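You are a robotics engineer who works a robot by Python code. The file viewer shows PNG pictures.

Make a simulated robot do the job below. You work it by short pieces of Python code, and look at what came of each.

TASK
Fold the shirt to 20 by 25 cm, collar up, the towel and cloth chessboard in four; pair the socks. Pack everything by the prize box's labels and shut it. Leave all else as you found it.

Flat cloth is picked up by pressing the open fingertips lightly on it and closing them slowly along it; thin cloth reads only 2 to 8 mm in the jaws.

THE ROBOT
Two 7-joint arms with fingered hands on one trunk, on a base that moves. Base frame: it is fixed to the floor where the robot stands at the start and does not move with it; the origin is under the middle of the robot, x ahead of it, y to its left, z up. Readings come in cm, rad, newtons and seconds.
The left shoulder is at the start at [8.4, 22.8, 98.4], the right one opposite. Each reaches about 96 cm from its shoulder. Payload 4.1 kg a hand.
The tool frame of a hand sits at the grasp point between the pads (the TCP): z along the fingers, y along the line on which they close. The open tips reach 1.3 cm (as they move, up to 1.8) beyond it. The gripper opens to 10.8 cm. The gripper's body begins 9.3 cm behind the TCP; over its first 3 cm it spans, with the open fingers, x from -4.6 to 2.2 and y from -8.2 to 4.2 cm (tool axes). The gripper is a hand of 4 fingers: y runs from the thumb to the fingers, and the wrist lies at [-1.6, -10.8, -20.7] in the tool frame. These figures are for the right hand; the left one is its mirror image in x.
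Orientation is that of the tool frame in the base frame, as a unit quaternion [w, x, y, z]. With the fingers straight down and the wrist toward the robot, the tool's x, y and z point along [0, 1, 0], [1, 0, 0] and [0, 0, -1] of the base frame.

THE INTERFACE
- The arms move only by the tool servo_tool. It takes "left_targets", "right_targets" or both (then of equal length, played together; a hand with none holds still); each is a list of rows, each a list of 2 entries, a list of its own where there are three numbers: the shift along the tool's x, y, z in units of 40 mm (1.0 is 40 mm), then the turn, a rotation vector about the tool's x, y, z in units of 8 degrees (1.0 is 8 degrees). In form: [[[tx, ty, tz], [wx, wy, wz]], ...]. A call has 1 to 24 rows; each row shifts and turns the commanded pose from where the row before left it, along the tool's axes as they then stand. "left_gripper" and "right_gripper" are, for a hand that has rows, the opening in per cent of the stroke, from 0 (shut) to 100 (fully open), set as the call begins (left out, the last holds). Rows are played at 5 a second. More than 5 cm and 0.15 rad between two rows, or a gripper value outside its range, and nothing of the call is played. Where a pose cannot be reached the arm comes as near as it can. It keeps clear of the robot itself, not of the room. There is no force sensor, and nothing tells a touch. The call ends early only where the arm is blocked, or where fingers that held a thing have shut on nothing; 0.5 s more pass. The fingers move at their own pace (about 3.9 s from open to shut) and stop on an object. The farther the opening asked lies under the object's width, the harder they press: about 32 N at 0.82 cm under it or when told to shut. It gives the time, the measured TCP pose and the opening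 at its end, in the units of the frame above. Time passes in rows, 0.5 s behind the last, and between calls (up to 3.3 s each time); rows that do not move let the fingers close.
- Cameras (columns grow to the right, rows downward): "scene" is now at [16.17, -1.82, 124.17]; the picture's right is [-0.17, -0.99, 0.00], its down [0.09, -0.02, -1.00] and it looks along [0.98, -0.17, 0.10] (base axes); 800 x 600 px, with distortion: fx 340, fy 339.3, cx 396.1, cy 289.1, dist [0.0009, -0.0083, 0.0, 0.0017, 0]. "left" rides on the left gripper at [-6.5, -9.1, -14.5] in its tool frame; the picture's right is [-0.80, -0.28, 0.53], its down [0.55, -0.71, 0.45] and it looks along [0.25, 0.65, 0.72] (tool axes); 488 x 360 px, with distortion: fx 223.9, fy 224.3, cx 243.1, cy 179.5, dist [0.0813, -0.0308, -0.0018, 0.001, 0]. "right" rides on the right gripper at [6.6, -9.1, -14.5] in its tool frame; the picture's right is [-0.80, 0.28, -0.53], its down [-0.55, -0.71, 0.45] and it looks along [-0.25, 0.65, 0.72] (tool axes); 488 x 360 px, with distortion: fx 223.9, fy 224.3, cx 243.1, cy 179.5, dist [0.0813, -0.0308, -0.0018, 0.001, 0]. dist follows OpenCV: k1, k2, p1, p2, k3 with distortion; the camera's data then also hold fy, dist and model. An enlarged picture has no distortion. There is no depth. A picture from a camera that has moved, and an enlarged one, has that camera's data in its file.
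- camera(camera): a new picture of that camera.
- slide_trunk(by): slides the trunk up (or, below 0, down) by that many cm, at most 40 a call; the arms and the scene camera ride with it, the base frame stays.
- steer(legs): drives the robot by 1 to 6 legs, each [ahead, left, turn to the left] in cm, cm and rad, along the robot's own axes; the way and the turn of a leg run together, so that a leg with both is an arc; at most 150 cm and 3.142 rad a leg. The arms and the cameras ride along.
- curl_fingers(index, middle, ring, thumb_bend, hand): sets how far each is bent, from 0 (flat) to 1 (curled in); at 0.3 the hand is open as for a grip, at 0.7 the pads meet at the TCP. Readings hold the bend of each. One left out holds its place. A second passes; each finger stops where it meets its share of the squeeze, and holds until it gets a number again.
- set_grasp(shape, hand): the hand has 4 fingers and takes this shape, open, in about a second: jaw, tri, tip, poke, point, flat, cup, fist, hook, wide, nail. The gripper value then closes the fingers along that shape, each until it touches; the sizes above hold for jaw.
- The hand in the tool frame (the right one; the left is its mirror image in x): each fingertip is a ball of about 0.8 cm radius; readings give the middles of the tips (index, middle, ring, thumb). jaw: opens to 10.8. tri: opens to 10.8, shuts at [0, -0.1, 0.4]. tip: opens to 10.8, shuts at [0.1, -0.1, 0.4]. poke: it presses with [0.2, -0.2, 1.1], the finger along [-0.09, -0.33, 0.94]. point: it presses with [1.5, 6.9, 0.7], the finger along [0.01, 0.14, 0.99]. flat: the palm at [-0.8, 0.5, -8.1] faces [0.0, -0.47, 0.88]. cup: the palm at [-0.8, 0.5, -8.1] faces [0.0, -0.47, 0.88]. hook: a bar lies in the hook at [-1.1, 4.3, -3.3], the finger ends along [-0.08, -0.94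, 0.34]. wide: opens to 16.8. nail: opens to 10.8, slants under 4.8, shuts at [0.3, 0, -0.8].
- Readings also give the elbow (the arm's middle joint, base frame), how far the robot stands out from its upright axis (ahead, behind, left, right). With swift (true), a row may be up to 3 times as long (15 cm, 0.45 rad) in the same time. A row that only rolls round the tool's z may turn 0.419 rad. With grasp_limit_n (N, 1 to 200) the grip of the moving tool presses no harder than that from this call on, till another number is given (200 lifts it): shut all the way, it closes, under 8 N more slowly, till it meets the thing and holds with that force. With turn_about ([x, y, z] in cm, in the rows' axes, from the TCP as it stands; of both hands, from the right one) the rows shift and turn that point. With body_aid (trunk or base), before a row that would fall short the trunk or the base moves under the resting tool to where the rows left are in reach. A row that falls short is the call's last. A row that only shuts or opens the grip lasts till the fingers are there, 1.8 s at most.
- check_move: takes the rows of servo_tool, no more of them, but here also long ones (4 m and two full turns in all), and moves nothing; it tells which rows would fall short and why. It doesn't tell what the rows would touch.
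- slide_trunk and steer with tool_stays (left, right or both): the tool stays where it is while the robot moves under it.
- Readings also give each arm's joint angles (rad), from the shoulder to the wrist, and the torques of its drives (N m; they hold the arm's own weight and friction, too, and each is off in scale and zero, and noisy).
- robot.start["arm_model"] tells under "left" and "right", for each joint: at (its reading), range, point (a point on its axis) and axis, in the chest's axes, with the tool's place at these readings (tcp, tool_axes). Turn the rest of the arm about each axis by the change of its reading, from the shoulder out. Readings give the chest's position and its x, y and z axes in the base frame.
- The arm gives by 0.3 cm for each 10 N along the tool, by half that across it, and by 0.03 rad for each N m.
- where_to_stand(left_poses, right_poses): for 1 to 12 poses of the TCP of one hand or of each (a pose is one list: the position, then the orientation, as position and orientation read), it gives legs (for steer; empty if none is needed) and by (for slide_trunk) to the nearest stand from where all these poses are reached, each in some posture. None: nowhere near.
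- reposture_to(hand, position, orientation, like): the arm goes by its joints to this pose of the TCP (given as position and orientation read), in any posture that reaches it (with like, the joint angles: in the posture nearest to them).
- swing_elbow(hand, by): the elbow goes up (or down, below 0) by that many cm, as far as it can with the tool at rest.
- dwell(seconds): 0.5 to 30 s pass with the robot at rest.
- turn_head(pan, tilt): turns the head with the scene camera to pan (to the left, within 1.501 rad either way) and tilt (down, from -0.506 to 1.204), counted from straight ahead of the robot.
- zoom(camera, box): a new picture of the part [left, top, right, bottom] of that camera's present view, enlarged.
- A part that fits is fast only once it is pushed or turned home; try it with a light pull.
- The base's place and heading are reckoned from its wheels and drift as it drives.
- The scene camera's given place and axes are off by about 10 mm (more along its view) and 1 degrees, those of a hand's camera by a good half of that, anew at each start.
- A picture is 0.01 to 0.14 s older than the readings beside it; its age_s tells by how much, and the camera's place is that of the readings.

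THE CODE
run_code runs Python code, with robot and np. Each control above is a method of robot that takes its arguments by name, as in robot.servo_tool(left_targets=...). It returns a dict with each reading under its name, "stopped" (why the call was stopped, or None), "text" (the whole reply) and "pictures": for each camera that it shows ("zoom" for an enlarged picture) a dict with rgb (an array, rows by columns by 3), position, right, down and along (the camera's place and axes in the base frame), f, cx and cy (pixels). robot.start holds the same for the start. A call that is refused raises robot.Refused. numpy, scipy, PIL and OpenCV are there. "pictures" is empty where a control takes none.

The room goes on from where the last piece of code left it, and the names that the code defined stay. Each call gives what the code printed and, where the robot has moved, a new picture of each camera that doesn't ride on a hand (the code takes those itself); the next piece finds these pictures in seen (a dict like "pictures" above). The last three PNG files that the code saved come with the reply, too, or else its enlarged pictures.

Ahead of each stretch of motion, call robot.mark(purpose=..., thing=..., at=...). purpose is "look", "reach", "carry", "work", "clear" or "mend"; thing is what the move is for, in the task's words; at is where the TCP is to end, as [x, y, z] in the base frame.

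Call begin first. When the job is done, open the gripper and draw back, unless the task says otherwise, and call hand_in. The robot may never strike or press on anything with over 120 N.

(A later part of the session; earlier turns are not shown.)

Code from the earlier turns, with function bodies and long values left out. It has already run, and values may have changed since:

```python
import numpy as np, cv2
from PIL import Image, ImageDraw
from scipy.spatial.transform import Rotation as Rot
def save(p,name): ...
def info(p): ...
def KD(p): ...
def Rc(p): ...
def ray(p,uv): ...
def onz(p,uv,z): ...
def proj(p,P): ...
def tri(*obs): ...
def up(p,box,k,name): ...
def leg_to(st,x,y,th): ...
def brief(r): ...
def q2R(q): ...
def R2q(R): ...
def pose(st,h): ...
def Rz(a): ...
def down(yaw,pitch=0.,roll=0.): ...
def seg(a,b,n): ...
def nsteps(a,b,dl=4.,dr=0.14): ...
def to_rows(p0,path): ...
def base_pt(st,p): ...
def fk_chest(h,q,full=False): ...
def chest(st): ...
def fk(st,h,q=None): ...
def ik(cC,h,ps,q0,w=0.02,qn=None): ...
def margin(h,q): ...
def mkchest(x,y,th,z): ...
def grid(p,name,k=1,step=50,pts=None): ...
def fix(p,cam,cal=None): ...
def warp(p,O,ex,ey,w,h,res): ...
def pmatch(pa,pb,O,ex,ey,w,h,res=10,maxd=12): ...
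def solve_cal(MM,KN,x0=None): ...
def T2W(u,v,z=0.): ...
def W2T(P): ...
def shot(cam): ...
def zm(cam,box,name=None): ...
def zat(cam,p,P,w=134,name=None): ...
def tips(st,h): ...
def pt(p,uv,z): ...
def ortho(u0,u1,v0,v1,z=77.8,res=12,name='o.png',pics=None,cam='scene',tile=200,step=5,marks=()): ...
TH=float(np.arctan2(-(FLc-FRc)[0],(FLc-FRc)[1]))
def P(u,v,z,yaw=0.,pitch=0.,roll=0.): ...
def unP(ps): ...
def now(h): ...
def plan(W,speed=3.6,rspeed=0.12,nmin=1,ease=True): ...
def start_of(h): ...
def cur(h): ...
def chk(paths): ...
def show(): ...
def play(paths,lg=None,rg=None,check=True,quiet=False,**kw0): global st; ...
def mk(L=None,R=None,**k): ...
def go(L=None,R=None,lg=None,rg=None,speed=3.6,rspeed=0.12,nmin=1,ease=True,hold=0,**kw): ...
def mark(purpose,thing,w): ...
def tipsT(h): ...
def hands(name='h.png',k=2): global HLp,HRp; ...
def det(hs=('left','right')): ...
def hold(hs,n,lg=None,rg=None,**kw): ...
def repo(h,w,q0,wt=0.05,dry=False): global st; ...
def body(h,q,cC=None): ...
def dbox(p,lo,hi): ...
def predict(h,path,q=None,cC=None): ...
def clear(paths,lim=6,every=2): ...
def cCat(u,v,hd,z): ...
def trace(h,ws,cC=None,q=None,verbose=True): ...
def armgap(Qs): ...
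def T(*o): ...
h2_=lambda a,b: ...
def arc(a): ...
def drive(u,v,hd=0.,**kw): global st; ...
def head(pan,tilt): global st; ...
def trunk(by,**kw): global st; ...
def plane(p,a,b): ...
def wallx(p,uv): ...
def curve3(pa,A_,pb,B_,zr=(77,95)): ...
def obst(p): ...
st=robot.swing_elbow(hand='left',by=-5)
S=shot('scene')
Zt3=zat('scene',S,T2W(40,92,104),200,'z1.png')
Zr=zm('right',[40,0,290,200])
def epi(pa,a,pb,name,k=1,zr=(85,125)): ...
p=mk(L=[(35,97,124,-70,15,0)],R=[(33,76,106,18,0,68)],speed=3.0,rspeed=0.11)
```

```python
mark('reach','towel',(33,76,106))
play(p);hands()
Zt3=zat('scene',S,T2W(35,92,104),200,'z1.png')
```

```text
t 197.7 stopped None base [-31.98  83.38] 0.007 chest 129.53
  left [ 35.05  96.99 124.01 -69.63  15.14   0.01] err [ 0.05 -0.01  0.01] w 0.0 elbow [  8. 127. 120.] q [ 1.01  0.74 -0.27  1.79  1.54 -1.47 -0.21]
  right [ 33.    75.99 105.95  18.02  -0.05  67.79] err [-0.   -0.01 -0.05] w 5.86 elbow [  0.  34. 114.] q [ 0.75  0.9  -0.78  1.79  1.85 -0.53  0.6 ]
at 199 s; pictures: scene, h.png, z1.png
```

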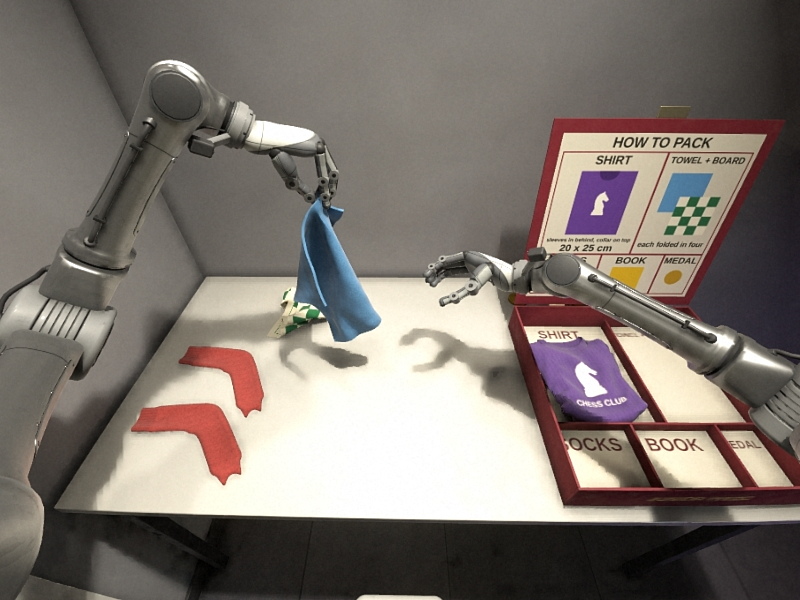

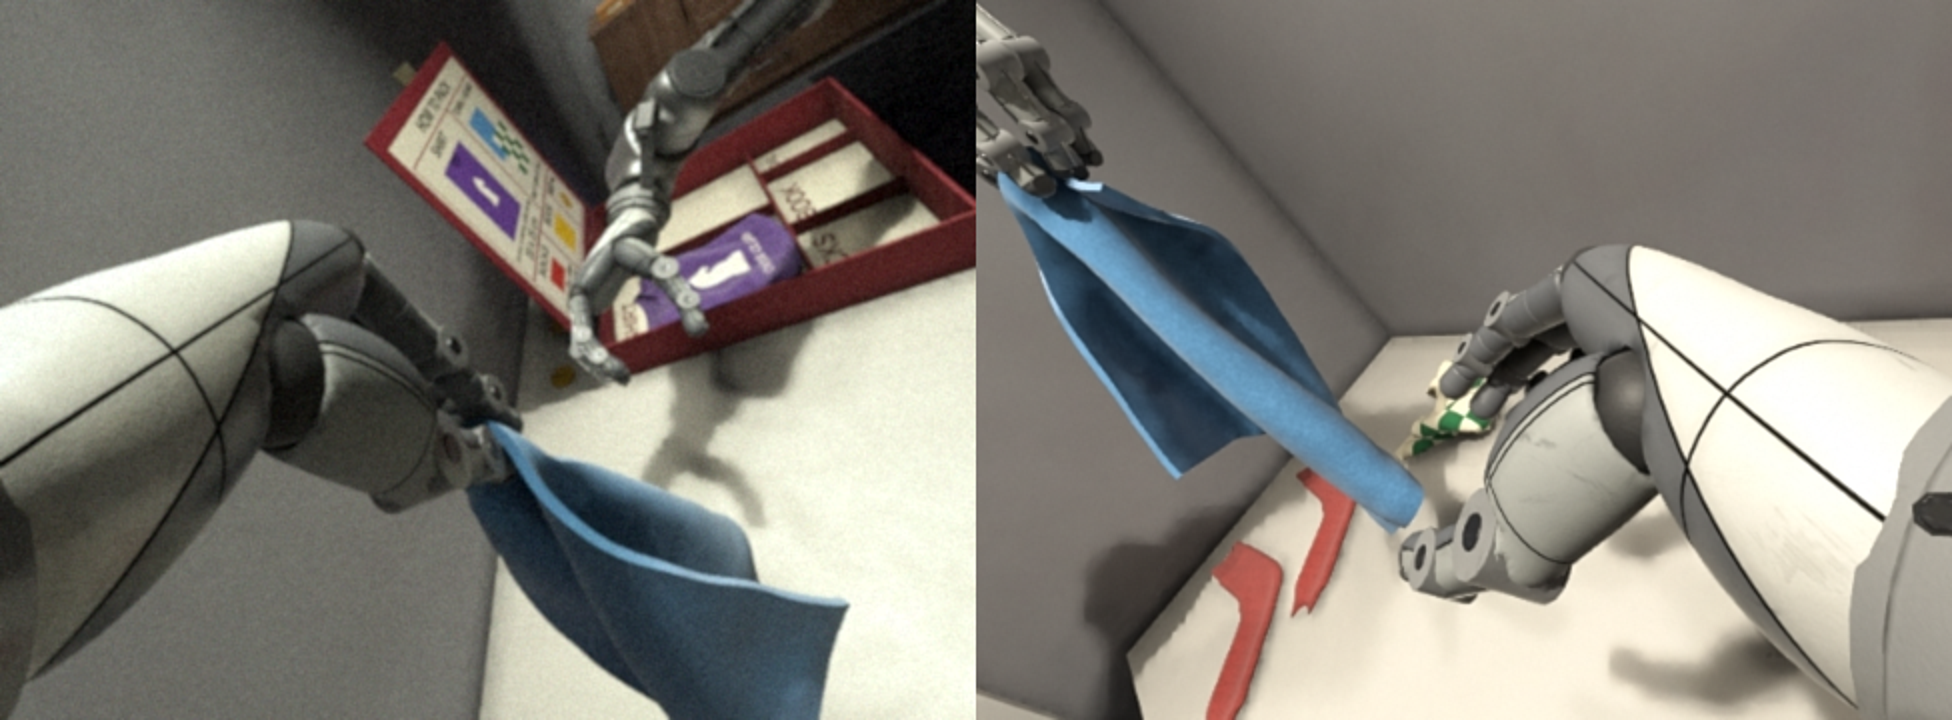

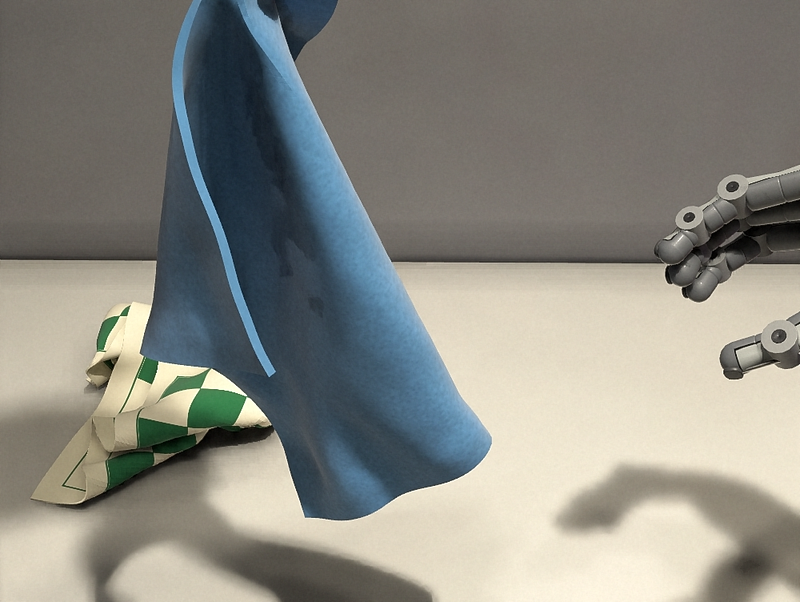

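```python
hands();Zt4=zat('scene',S,T2W(35,92,104),200,'z1.png')
print(T((Zt3,(274,375)),(HRp,(101,238)),(HLp,(424,302))))
```

```text
(array([ 26.27,  97.48, 106.94]), array([0.48, 0.11, 0.46]))
at 201 s; pictures: h.png, z1.png
```

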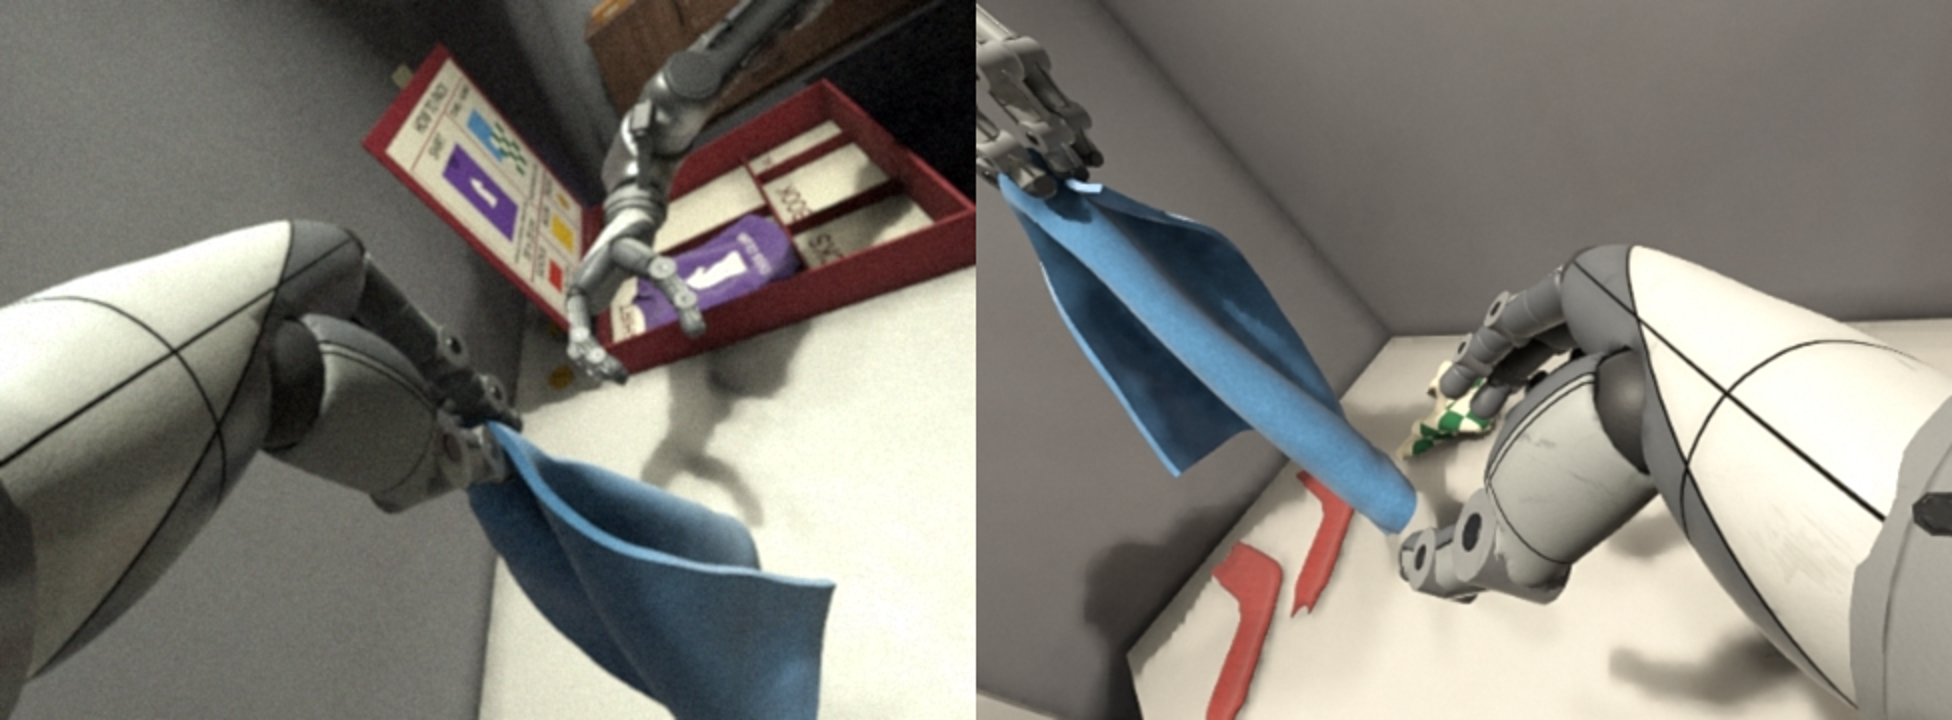

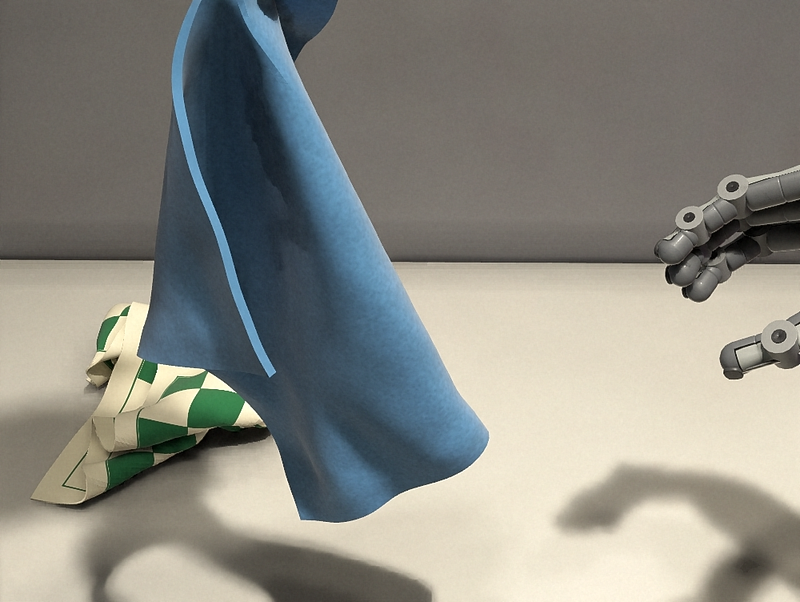

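```python
Rc_,_=T((Zt4,(272,375)),(HRp,(101,238)),(HLp,(416,292)));print(Rc_,_)
e1=curve3(Zt4,[(255,340),(238,300),(222,250),(205,200),(185,140)],HRp,[(101,238),(85,212),(68,190),(52,168),(38,148),(30,130)],zr=(95,130))
e2=curve3(Zt4,[(255,373),(230,370),(200,367),(170,363),(140,358)],HRp,[(101,238),(113,229),(126,221),(138,215)],zr=(90,130))
e3=curve3(Zt4,[(255,373),(230,370),(200,367),(170,363),(140,358)],HLp,[(416,292),(411,310),(408,335),(408,359)],zr=(90,130))
```

```text
[ 26.33  97.1  107.13] [0.03 0.08 0.1 ]
(255, 340) [array([ 26.9,  97.7, 108.8])]
(238, 300) [array([ 27.7,  98.4, 110.6])]
(222, 250) [array([ 28.4,  98.9, 113. ])]
(205, 200) [array([ 29.1,  99.4, 115.2])]
(185, 140) [array([ 30. , 100. , 117.8])]
(255, 373) [array([ 26.8,  98. , 106.8])]
(230, 370) [array([ 27.6,  99.5, 106.2])]
(200, 367) [array([ 28.6, 101.3, 105.3])]
(170, 363) [array([ 30. , 103.3, 104.2])]
(140, 358) []
(255, 373) [array([ 27.3,  98.2, 106.2])]
(230, 370) [array([ 28.1,  99.7, 105.6])]
(200, 367) [array([ 28.9, 101.4, 105.1])]
(170, 363) []
(140, 358) []
at 201 s; pictures: none, as the robot has not moved
```

```python
g=(27.5,98.6,108.3,-25,-5,68);zt=Rz(-TH).apply(P(*g)[1].apply([0,0,1]));print(zt)
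pre=tuple(np.array(g[:3])-6*zt)+g[3:]
p=mk(R=[(25,86,110,-10,-3,68),pre,g],speed=3.0)
print(len(p['right']),chk(p));Qs=clear(p);armgap({'left':[st['left_joint angles']]*len(Qs['right']),'right':Qs['right']})
mark('reach','towel',g)
play(p,rg=42);hands();Zt4=zat('scene',S,T2W(30,95,108),150,'z1.png')
```

```text
[ 0.36  0.85 -0.37]
11 (True, 'every row is in reach')
 clear right {} end q [ 0.41 -0.06 -0.79  1.93 -0.31 -1.14  1.93] min margin 0.26
 arm gap (18.4, 'thenar', 'cam', 5)
t 204.3 stopped None base [-31.98  83.38] 0.007 chest 129.58
  left [ 35.04  97.16 123.97 -70.06  15.12  -0.17] err [ 0.04  0.16 -0.03] w 0.0 elbow [  8. 127. 120.] q [ 1.01  0.74 -0.27  1.79  1.55 -1.47 -0.22]
  right [ 27.56  98.57 108.3  -25.08  -5.21  67.91] err [ 0.06 -0.03  0.  ] w 4.58 elbow [-1. 57. 99.] q [ 0.62  0.19 -1.01  1.96 -0.26 -1.21  2.31]
at 206 s; pictures: scene, h.png, z1.png
```

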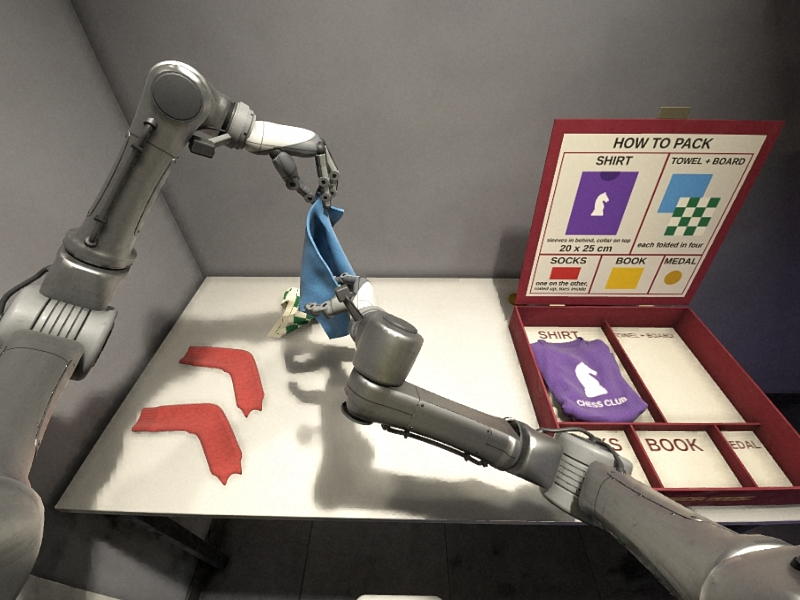

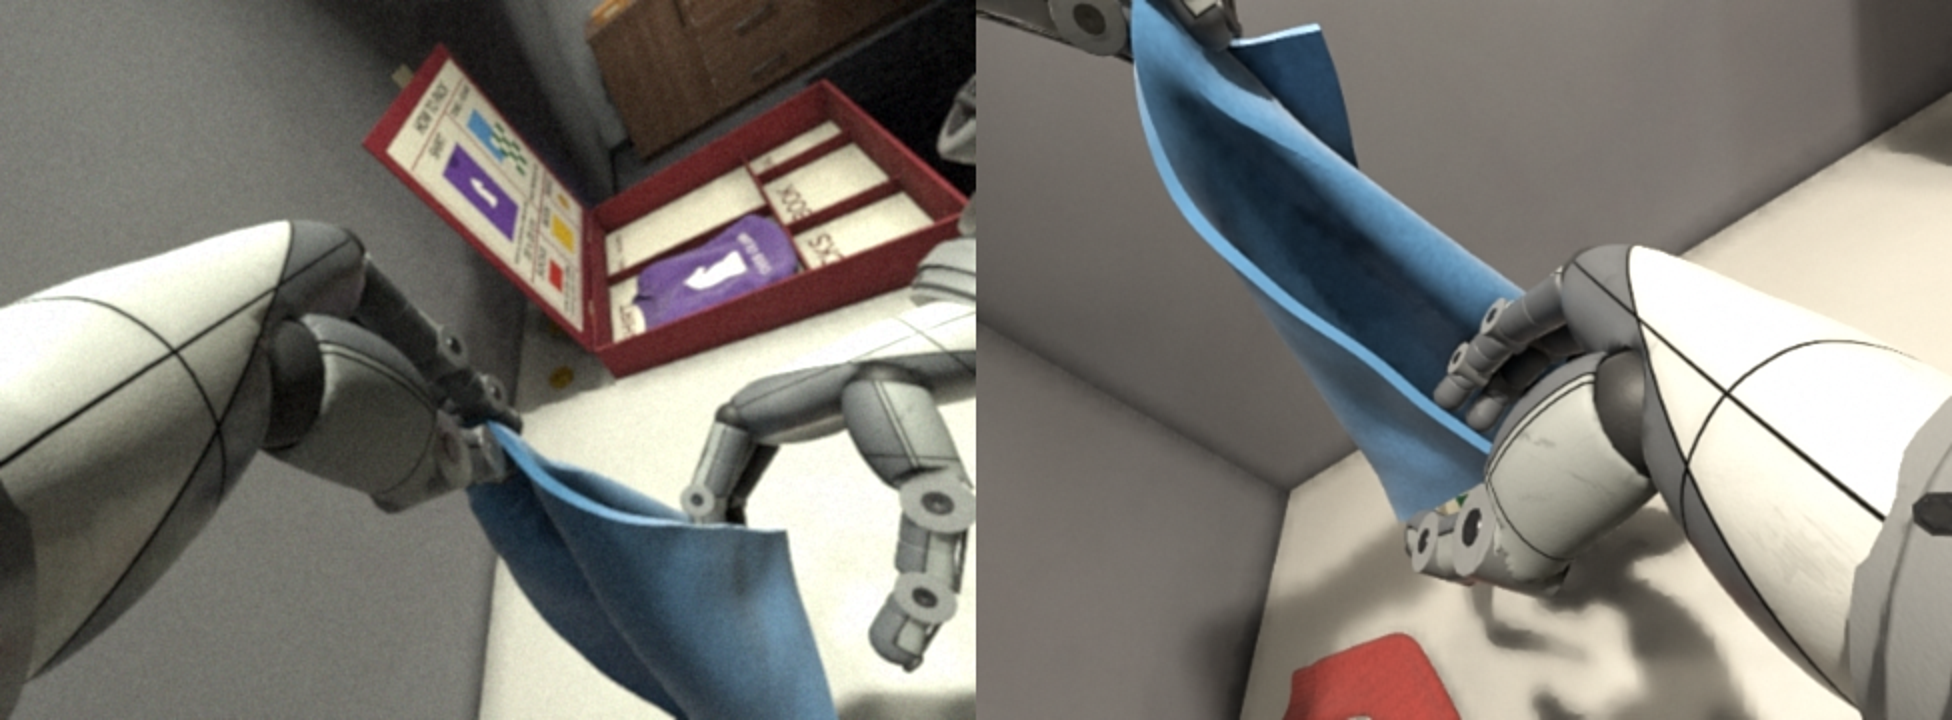

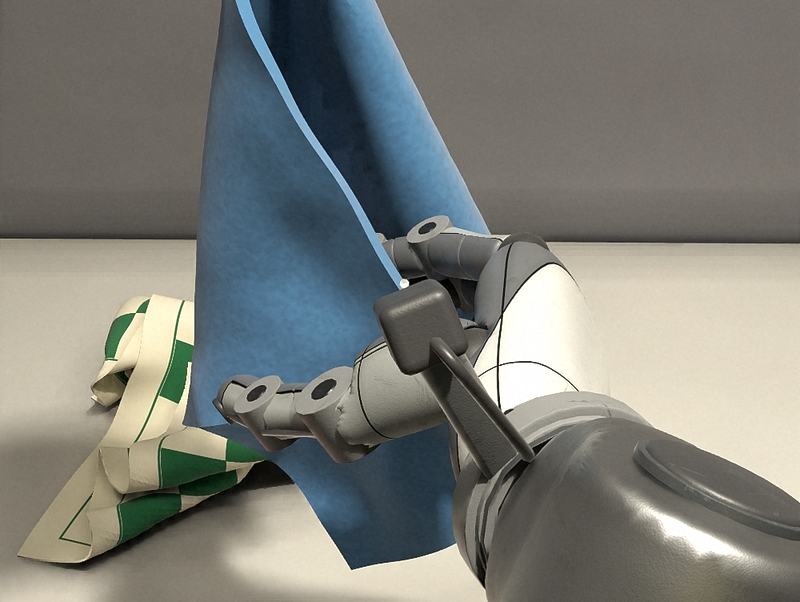

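```python
hands();Zt4=zat('scene',S,T2W(30,95,108),150,'z1.png')
pp,RR=pose(st,'right')
c=curve3(HLp,[(300,254),(330,260),(360,263),(380,265),(392,266)],HRp,[(130,128),(160,155),(195,178),(225,203),(256,224),(275,238)],zr=(100,125))
for x in c:
    for X in x: print(RR.inv().apply(T2W(*X)-pp))
```

```text
(300, 254) []
(330, 260) []
(360, 263) [array([ 28.5,  98.6, 117.5])]
(380, 265) [array([ 27.6,  97.8, 115. ])]
(392, 266) [array([ 27. ,  97.3, 113.4])]
[ 8.72  0.   -3.08]
[ 5.96 -0.24 -3.15]
[ 4.19 -0.43 -3.19]
at 207 s; pictures: h.png, z1.png
```

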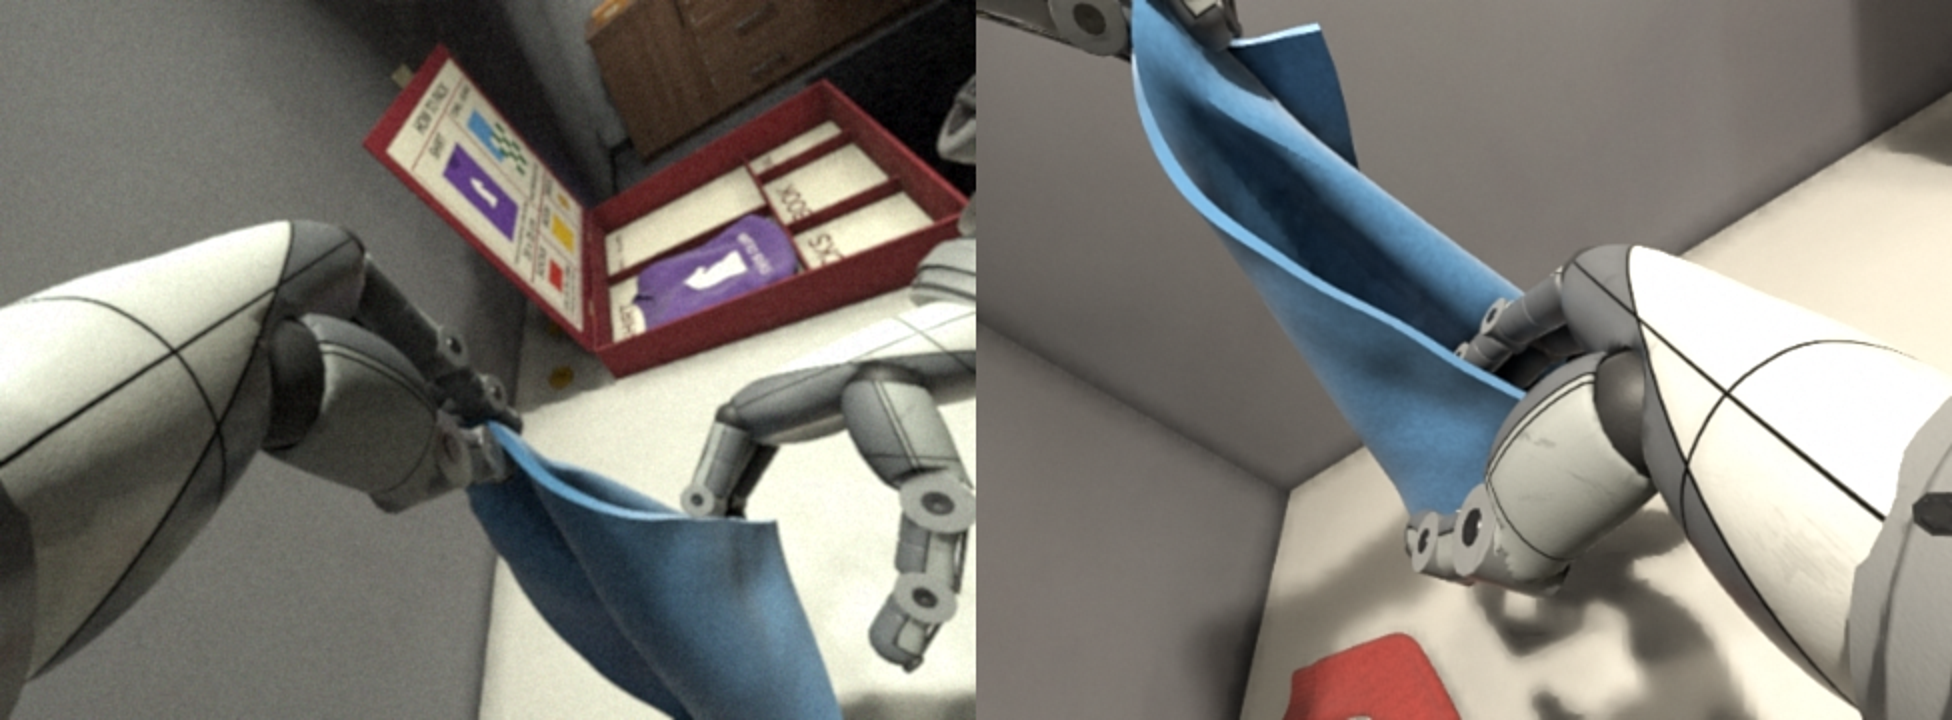

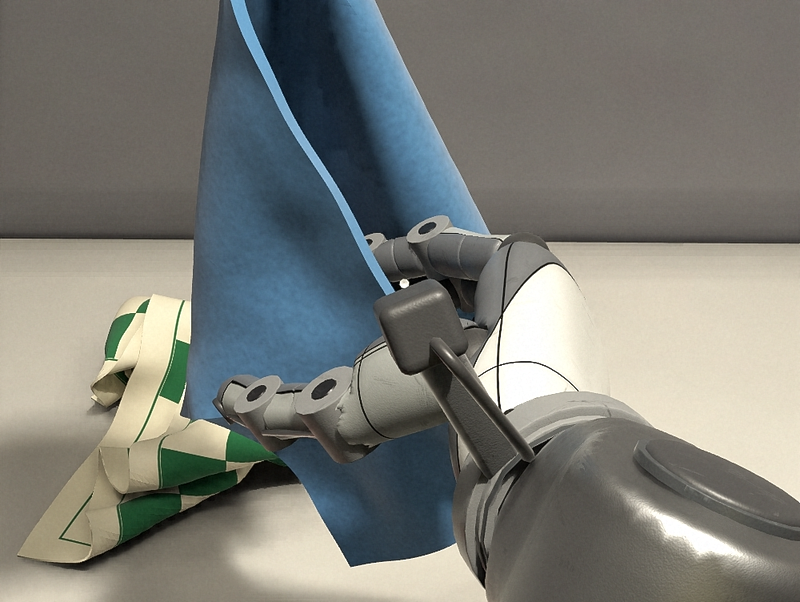

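```python
yt=Rz(-TH).apply(P(*g)[1].apply([0,1,0]))
g2=tuple(np.array(g[:3])+1.0*yt+0.3*zt)+g[3:]
go(R=[g2],rg=0,speed=0.5,hold=6);det(('right',));hands()
```

```text
t 209.8 stopped None base [-31.98  83.38] 0.007 chest 129.58
  left [ 35.05  97.19 123.97 -70.06  15.12  -0.17] err [ 0.05  0.19 -0.03] w 0.0 elbow [  8. 127. 120.] q [ 1.01  0.74 -0.27  1.79  1.55 -1.47 -0.22]
  right [ 28.54  98.43 108.07 -25.08  -5.21  67.91] err [ 0.03 -0.01 -0.03] w 0.0 elbow [ -0.  57. 100.] q [ 0.62  0.2  -0.99  1.94 -0.25 -1.18  2.31]
   right tips [[0.99, 0.53, 0.52], [-0.88, 0.39, 0.49], [-2.75, 0.09, -0.09], [0.11, -1.07, 0.49]] bend [0.68, 0.7, 0.71, 0.7] tq [15.32, -3.6, 5.78, 6.11, -1.45, 0.45, 0.2] tipz [108.74 107.04 105.56 108.09]
at 210 s; pictures: scene, h.png
```

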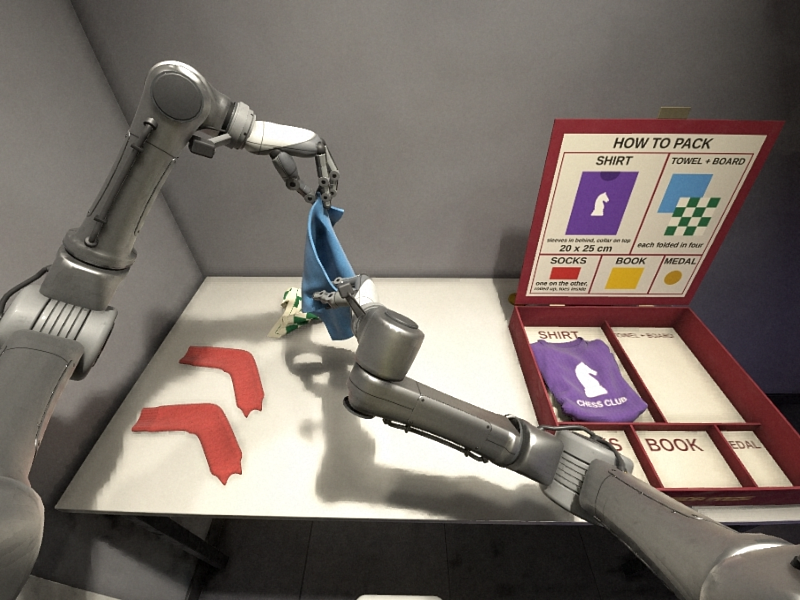

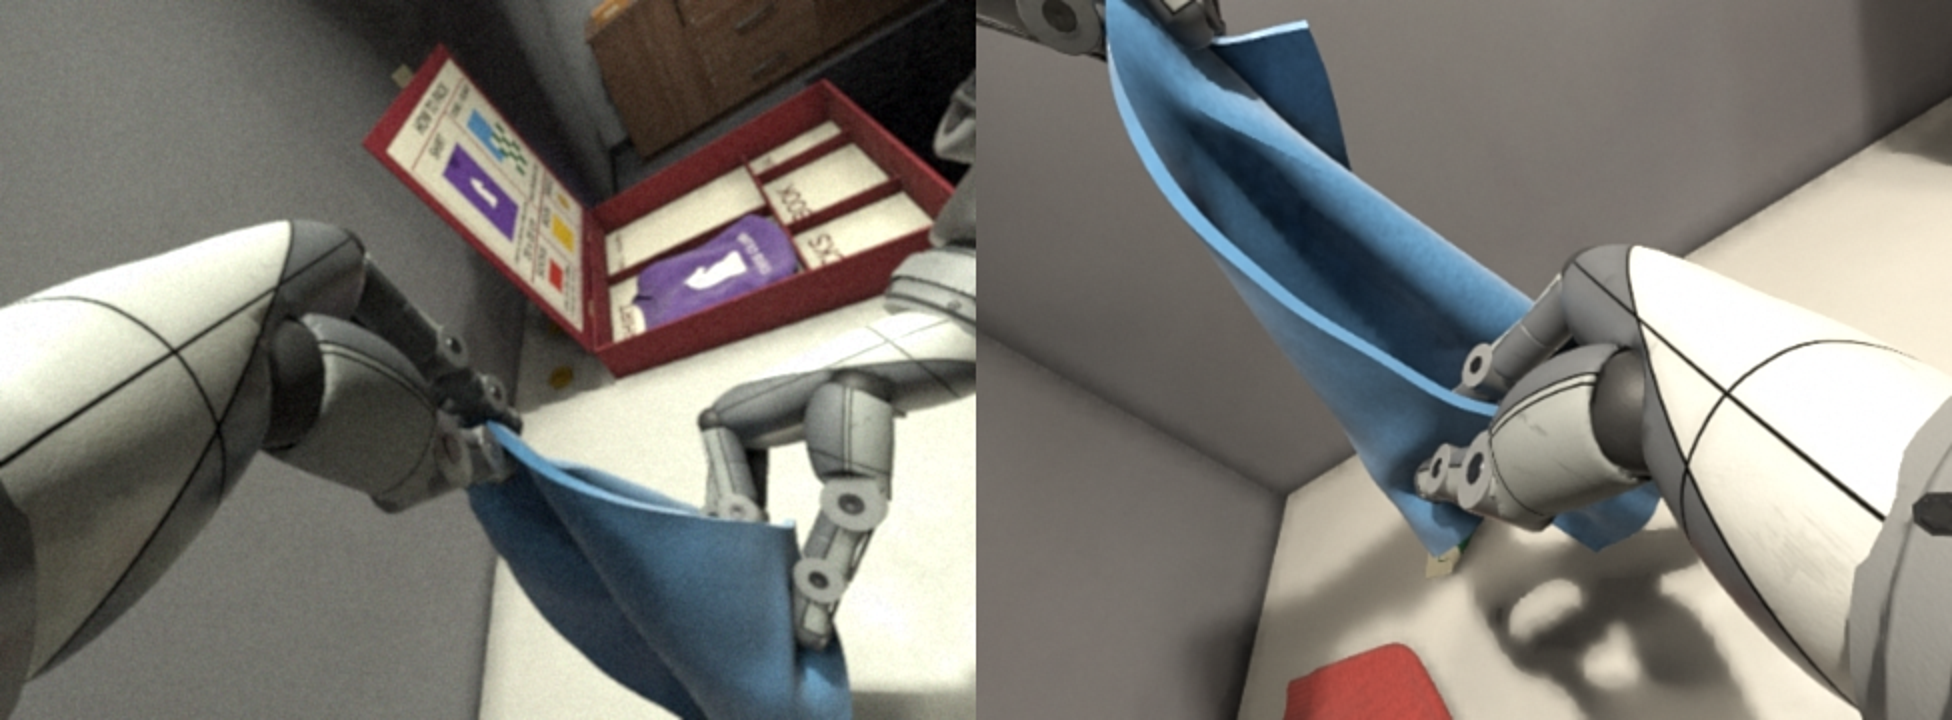

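```python
def pairpath(L1,R1,n=6):
    L0,R0=cur('left'),cur('right');L1=np.array(list(L1)+[0]*(6-len(L1)),float);R1=np.array(list(R1)+[0]*(6-len(R1)),float)
    d0,d1=L0[:3]-R0[:3],L1[:3]-R1[:3];l0,l1=np.linalg.norm(d0),np.linalg.norm(d1);ax=np.cross(d0,d1);an=np.arccos(np.clip(d0@d1/l0/l1,-1,1));ax=ax/(np.linalg.norm(ax)+1e-9)
    Ls,Rs=[],[]
    for s in np.linspace(0,1,n+1)[1:]:
        m=(L0[:3]+R0[:3])/2*(1-s)+(L1[:3]+R1[:3])/2*s;d=Rot.from_rotvec(ax*an*s).apply(d0/l0)*(l0*(1-s)+l1*s)
        Ls.append(tuple(m+d/2)+tuple(L0[3:]*(1-s)+L1[3:]*s));Rs.append(tuple(m-d/2)+tuple(R0[3:]*(1-s)+R1[3:]*s))
    return Ls,Rs
Ls,Rs=pairpath((41,90,113,-12,8,-5),(41,72.8,113,12,8,8))
p=mk(L=Ls,R=Rs,speed=3.0,rspeed=0.11);print(len(p['right']),chk(p));armgap(clear(p))
mark('work','towel',(41,72.8,113))
play(p);hands();Zt4=zat('scene',S,T2W(41,84,100),240,'z1.png')
```

```text
13 (True, 'every row is in reach')
 clear left {} end q [ 0.96  0.46 -0.61  1.79  0.55 -1.53  0.8 ] min margin 0.48
 clear right {} end q [ 1.18  0.89 -1.06  1.87  0.83 -1.12  1.14] min margin 0.47
 arm gap (7.2, 'cam', 'cam', 6)
t 215.8 stopped None base [-31.98  83.38] 0.007 chest 129.51
  left [ 41.02  90.05 112.96 -11.78   8.14  -5.  ] err [ 0.02  0.05 -0.04] w 0.0 elbow [  9. 118. 113.] q [ 0.96  0.49 -0.63  1.81  0.56 -1.52  0.83]
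  right [ 41.05  72.8  112.92  12.05   7.92   8.2 ] err [ 0.05  0.   -0.08] w 0.0 elbow [  8.  38. 126.] q [ 1.19  0.9  -1.07  1.89  0.83 -1.12  1.15]
at 218 s; pictures: scene, h.png, z1.png
```

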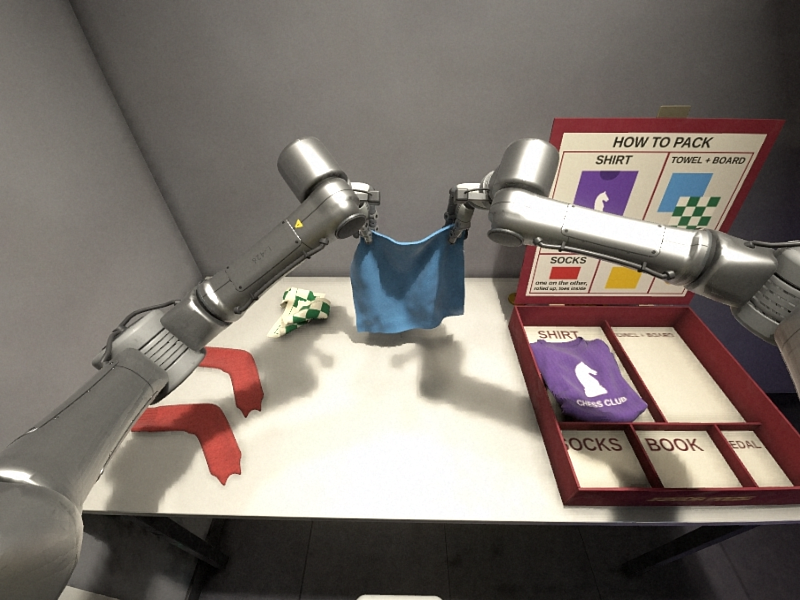

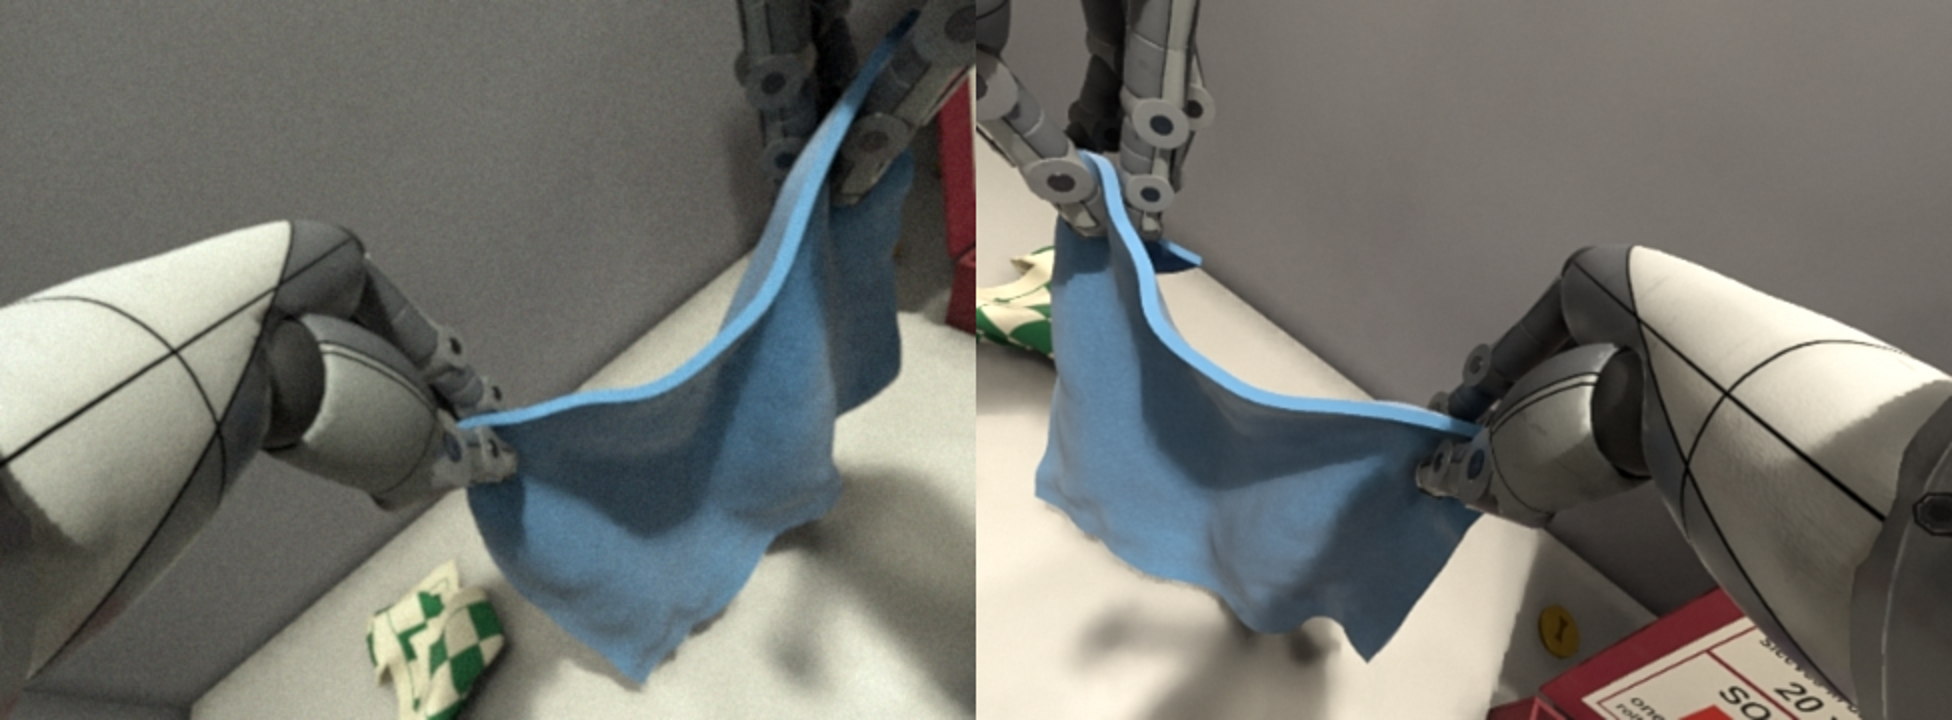

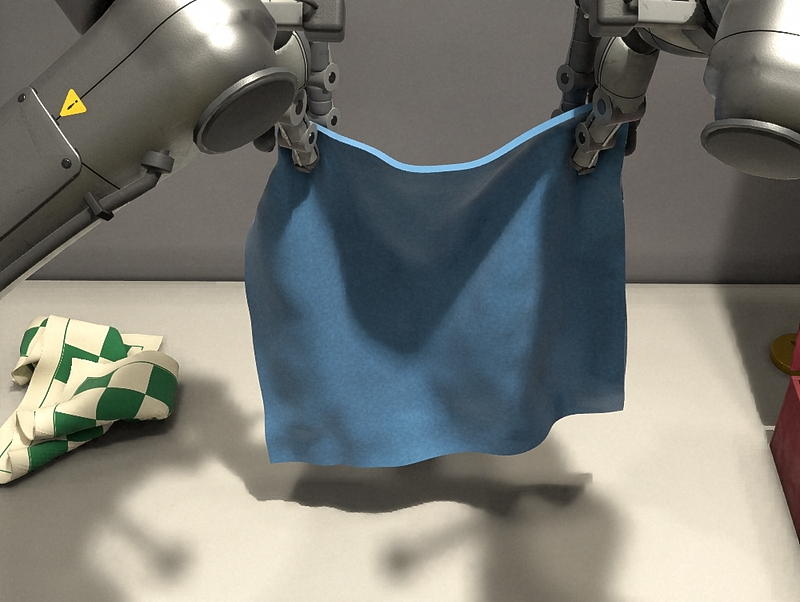

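```python
print(T((Zt4,(271,462)),(HRp,(30,248)),(HLp,(321,342))),T((Zt4,(623,410)),(HRp,(196,330))))
W=[(43,109,10),(41.5,104.5,12),(34,98.5,18),(24,90,24),(15.5,83,28),(12.5,80.7,30)]
p=mk(L=[(u,90.6,z,-10,pc,-4) for u,z,pc in W],R=[(u,72.2,z,10,pc,5) for u,z,pc in W],speed=2.8);print(len(p['left']),chk(p));armgap(clear(p))
mark('work','towel',(12.5,72.2,80.7))
play(p);hands()
head(0,0.9)
O=ortho(0,55,55,120,res=16,tile=260)
```

```text
(array([38.04, 94.02, 85.84]), array([0.29, 0.57, 0.34])) (array([41.19, 67.28, 88.93]), array([0.07, 0.07]))
18 (True, 'every row is in reach')
 clear left {('thenar', 'table'): (5.2, 16)} end q [-0.14  0.46 -0.94  1.91 -0.94 -0.74  1.35] min margin 0.47
 clear right {('thenar', 'table'): (5.2, 16)} end q [ 0.17  0.77 -1.31  1.94 -0.94 -0.98  1.79] min margin 0.43
 arm gap (6.5, 'cam', 'cam', 0)
t 222.8 stopped None base [-31.98  83.38] 0.007 chest 129.54
  left [ 12.6   90.56  80.69 -10.11  29.88  -3.65] err [ 0.1  -0.04 -0.01] w 0.0 elbow [-29. 121.  94.] q [-0.15  0.44 -0.92  1.9  -0.93 -0.72  1.32]
  right [12.52 72.13 80.61  9.77 29.69  5.21] err [ 0.02 -0.07 -0.09] w 0.0 elbow [-18.  35. 101.] q [ 0.17  0.77 -1.3   1.94 -0.93 -0.97  1.79]
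at 224 s; pictures: scene, h.png, o.png
```

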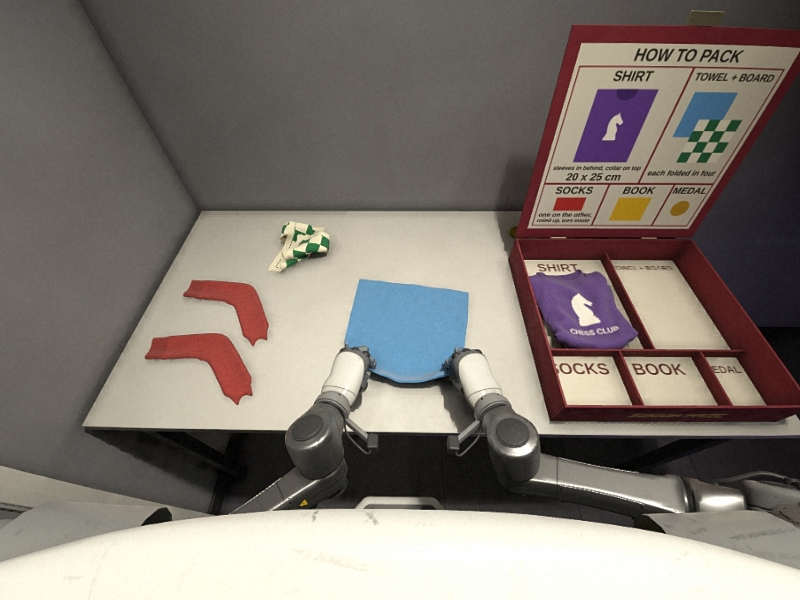

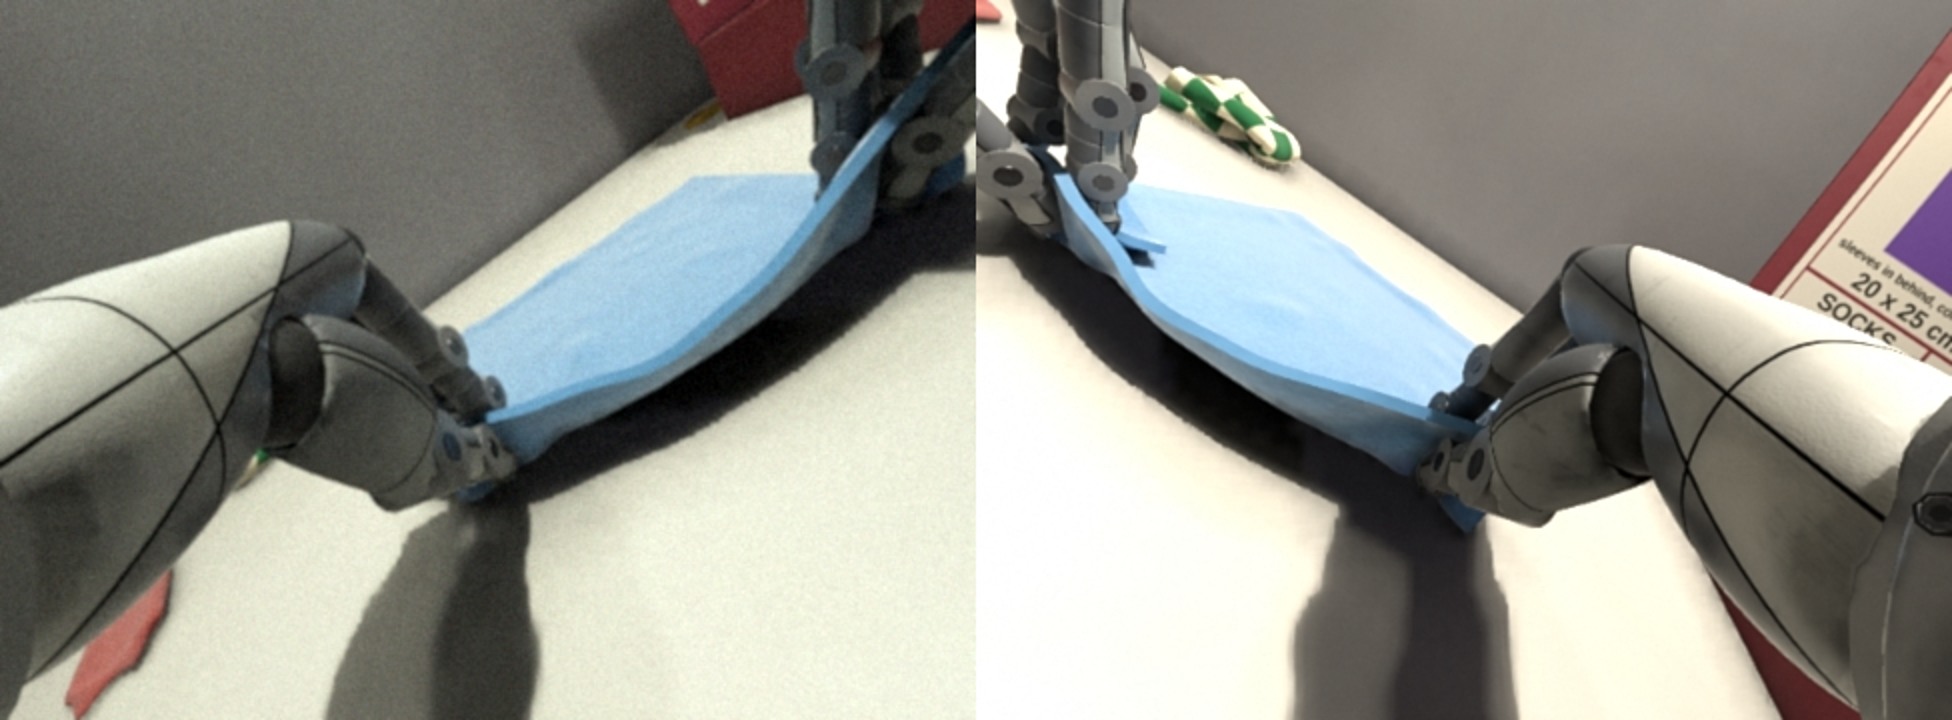

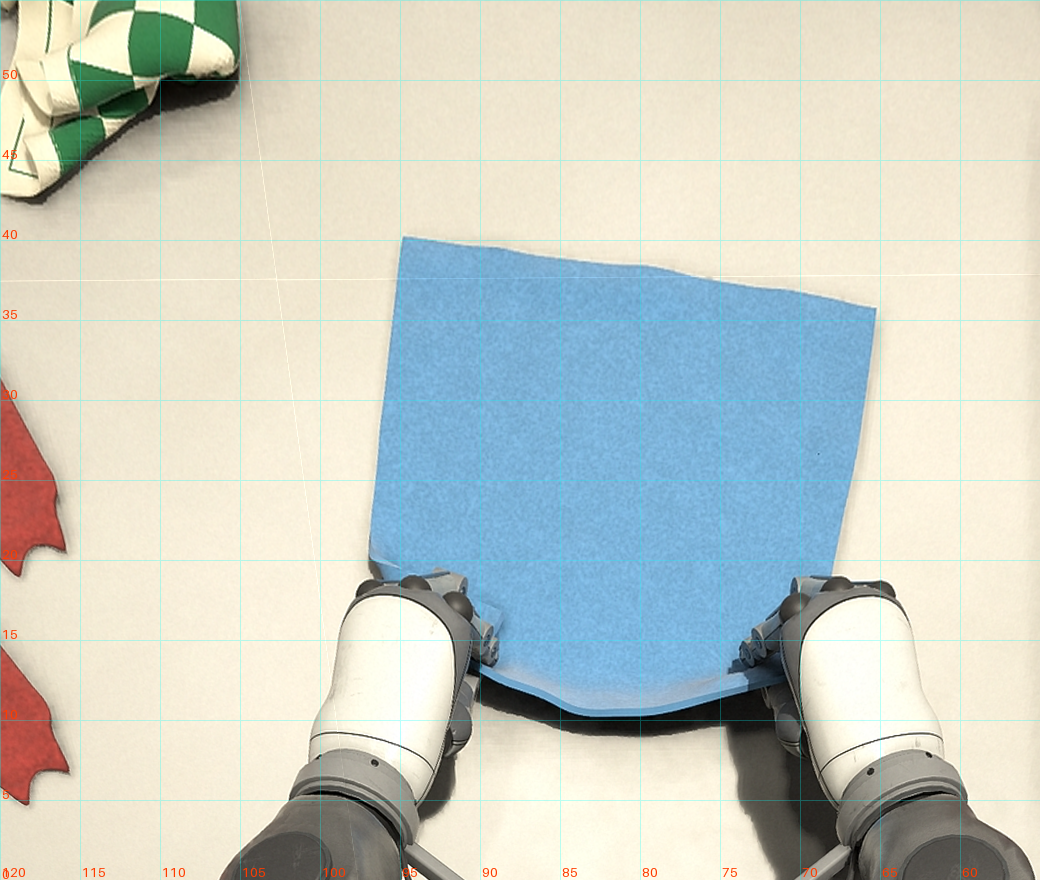

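```python
mark('clear','towel',(30,96,92))
p=mk(L=[(10.5,91,82.5,-12,26,-4),(11,93,88,-25,15,0),(27,97,93,-70,0,0)],R=[(10.5,72,82.5,12,26,5),(10,71,88,25,15,0),(10,68,93,60,0,0)],speed=3.4,rspeed=0.13)
for h in p: p[h]=[start_of(h)]*4+p[h]
print(len(p['left']),chk(p));armgap(clear(p))
play(p,42,42);hands()
O=ortho(0,55,55,120,res=16,tile=260)
```

```text
15 (True, 'every row is in reach')
 clear left {('thenar', 'table'): (5.2, 0)} end q [ 0.89  0.96 -1.11  1.94  1.29 -0.84 -0.14] min margin 0.15
 clear right {('thenar', 'table'): (5.2, 0)} end q [ 0.99  1.26 -1.7   2.44  0.39 -0.63  0.83] min margin 0.07
 arm gap (7.9, 'cam', 'cam', 0)
t 228.8 stopped None base [-31.98  83.38] 0.007 chest 129.59
  left [ 27.04  96.92  92.91 -69.74  -0.01  -0.11] err [ 0.04 -0.08 -0.09] w 4.54 elbow [  3. 133. 120.] q [ 0.94  0.99 -1.2   1.97  1.29 -0.78 -0.09]
  right [10.03 68.01 92.84 60.04 -0.15  0.07] err [ 0.03  0.01 -0.16] w 4.58 elbow [ -4.  27. 125.] q [ 0.94  1.26 -1.65  2.45  0.41 -0.66  0.8 ]
at 229 s; pictures: scene, h.png, o.png
```

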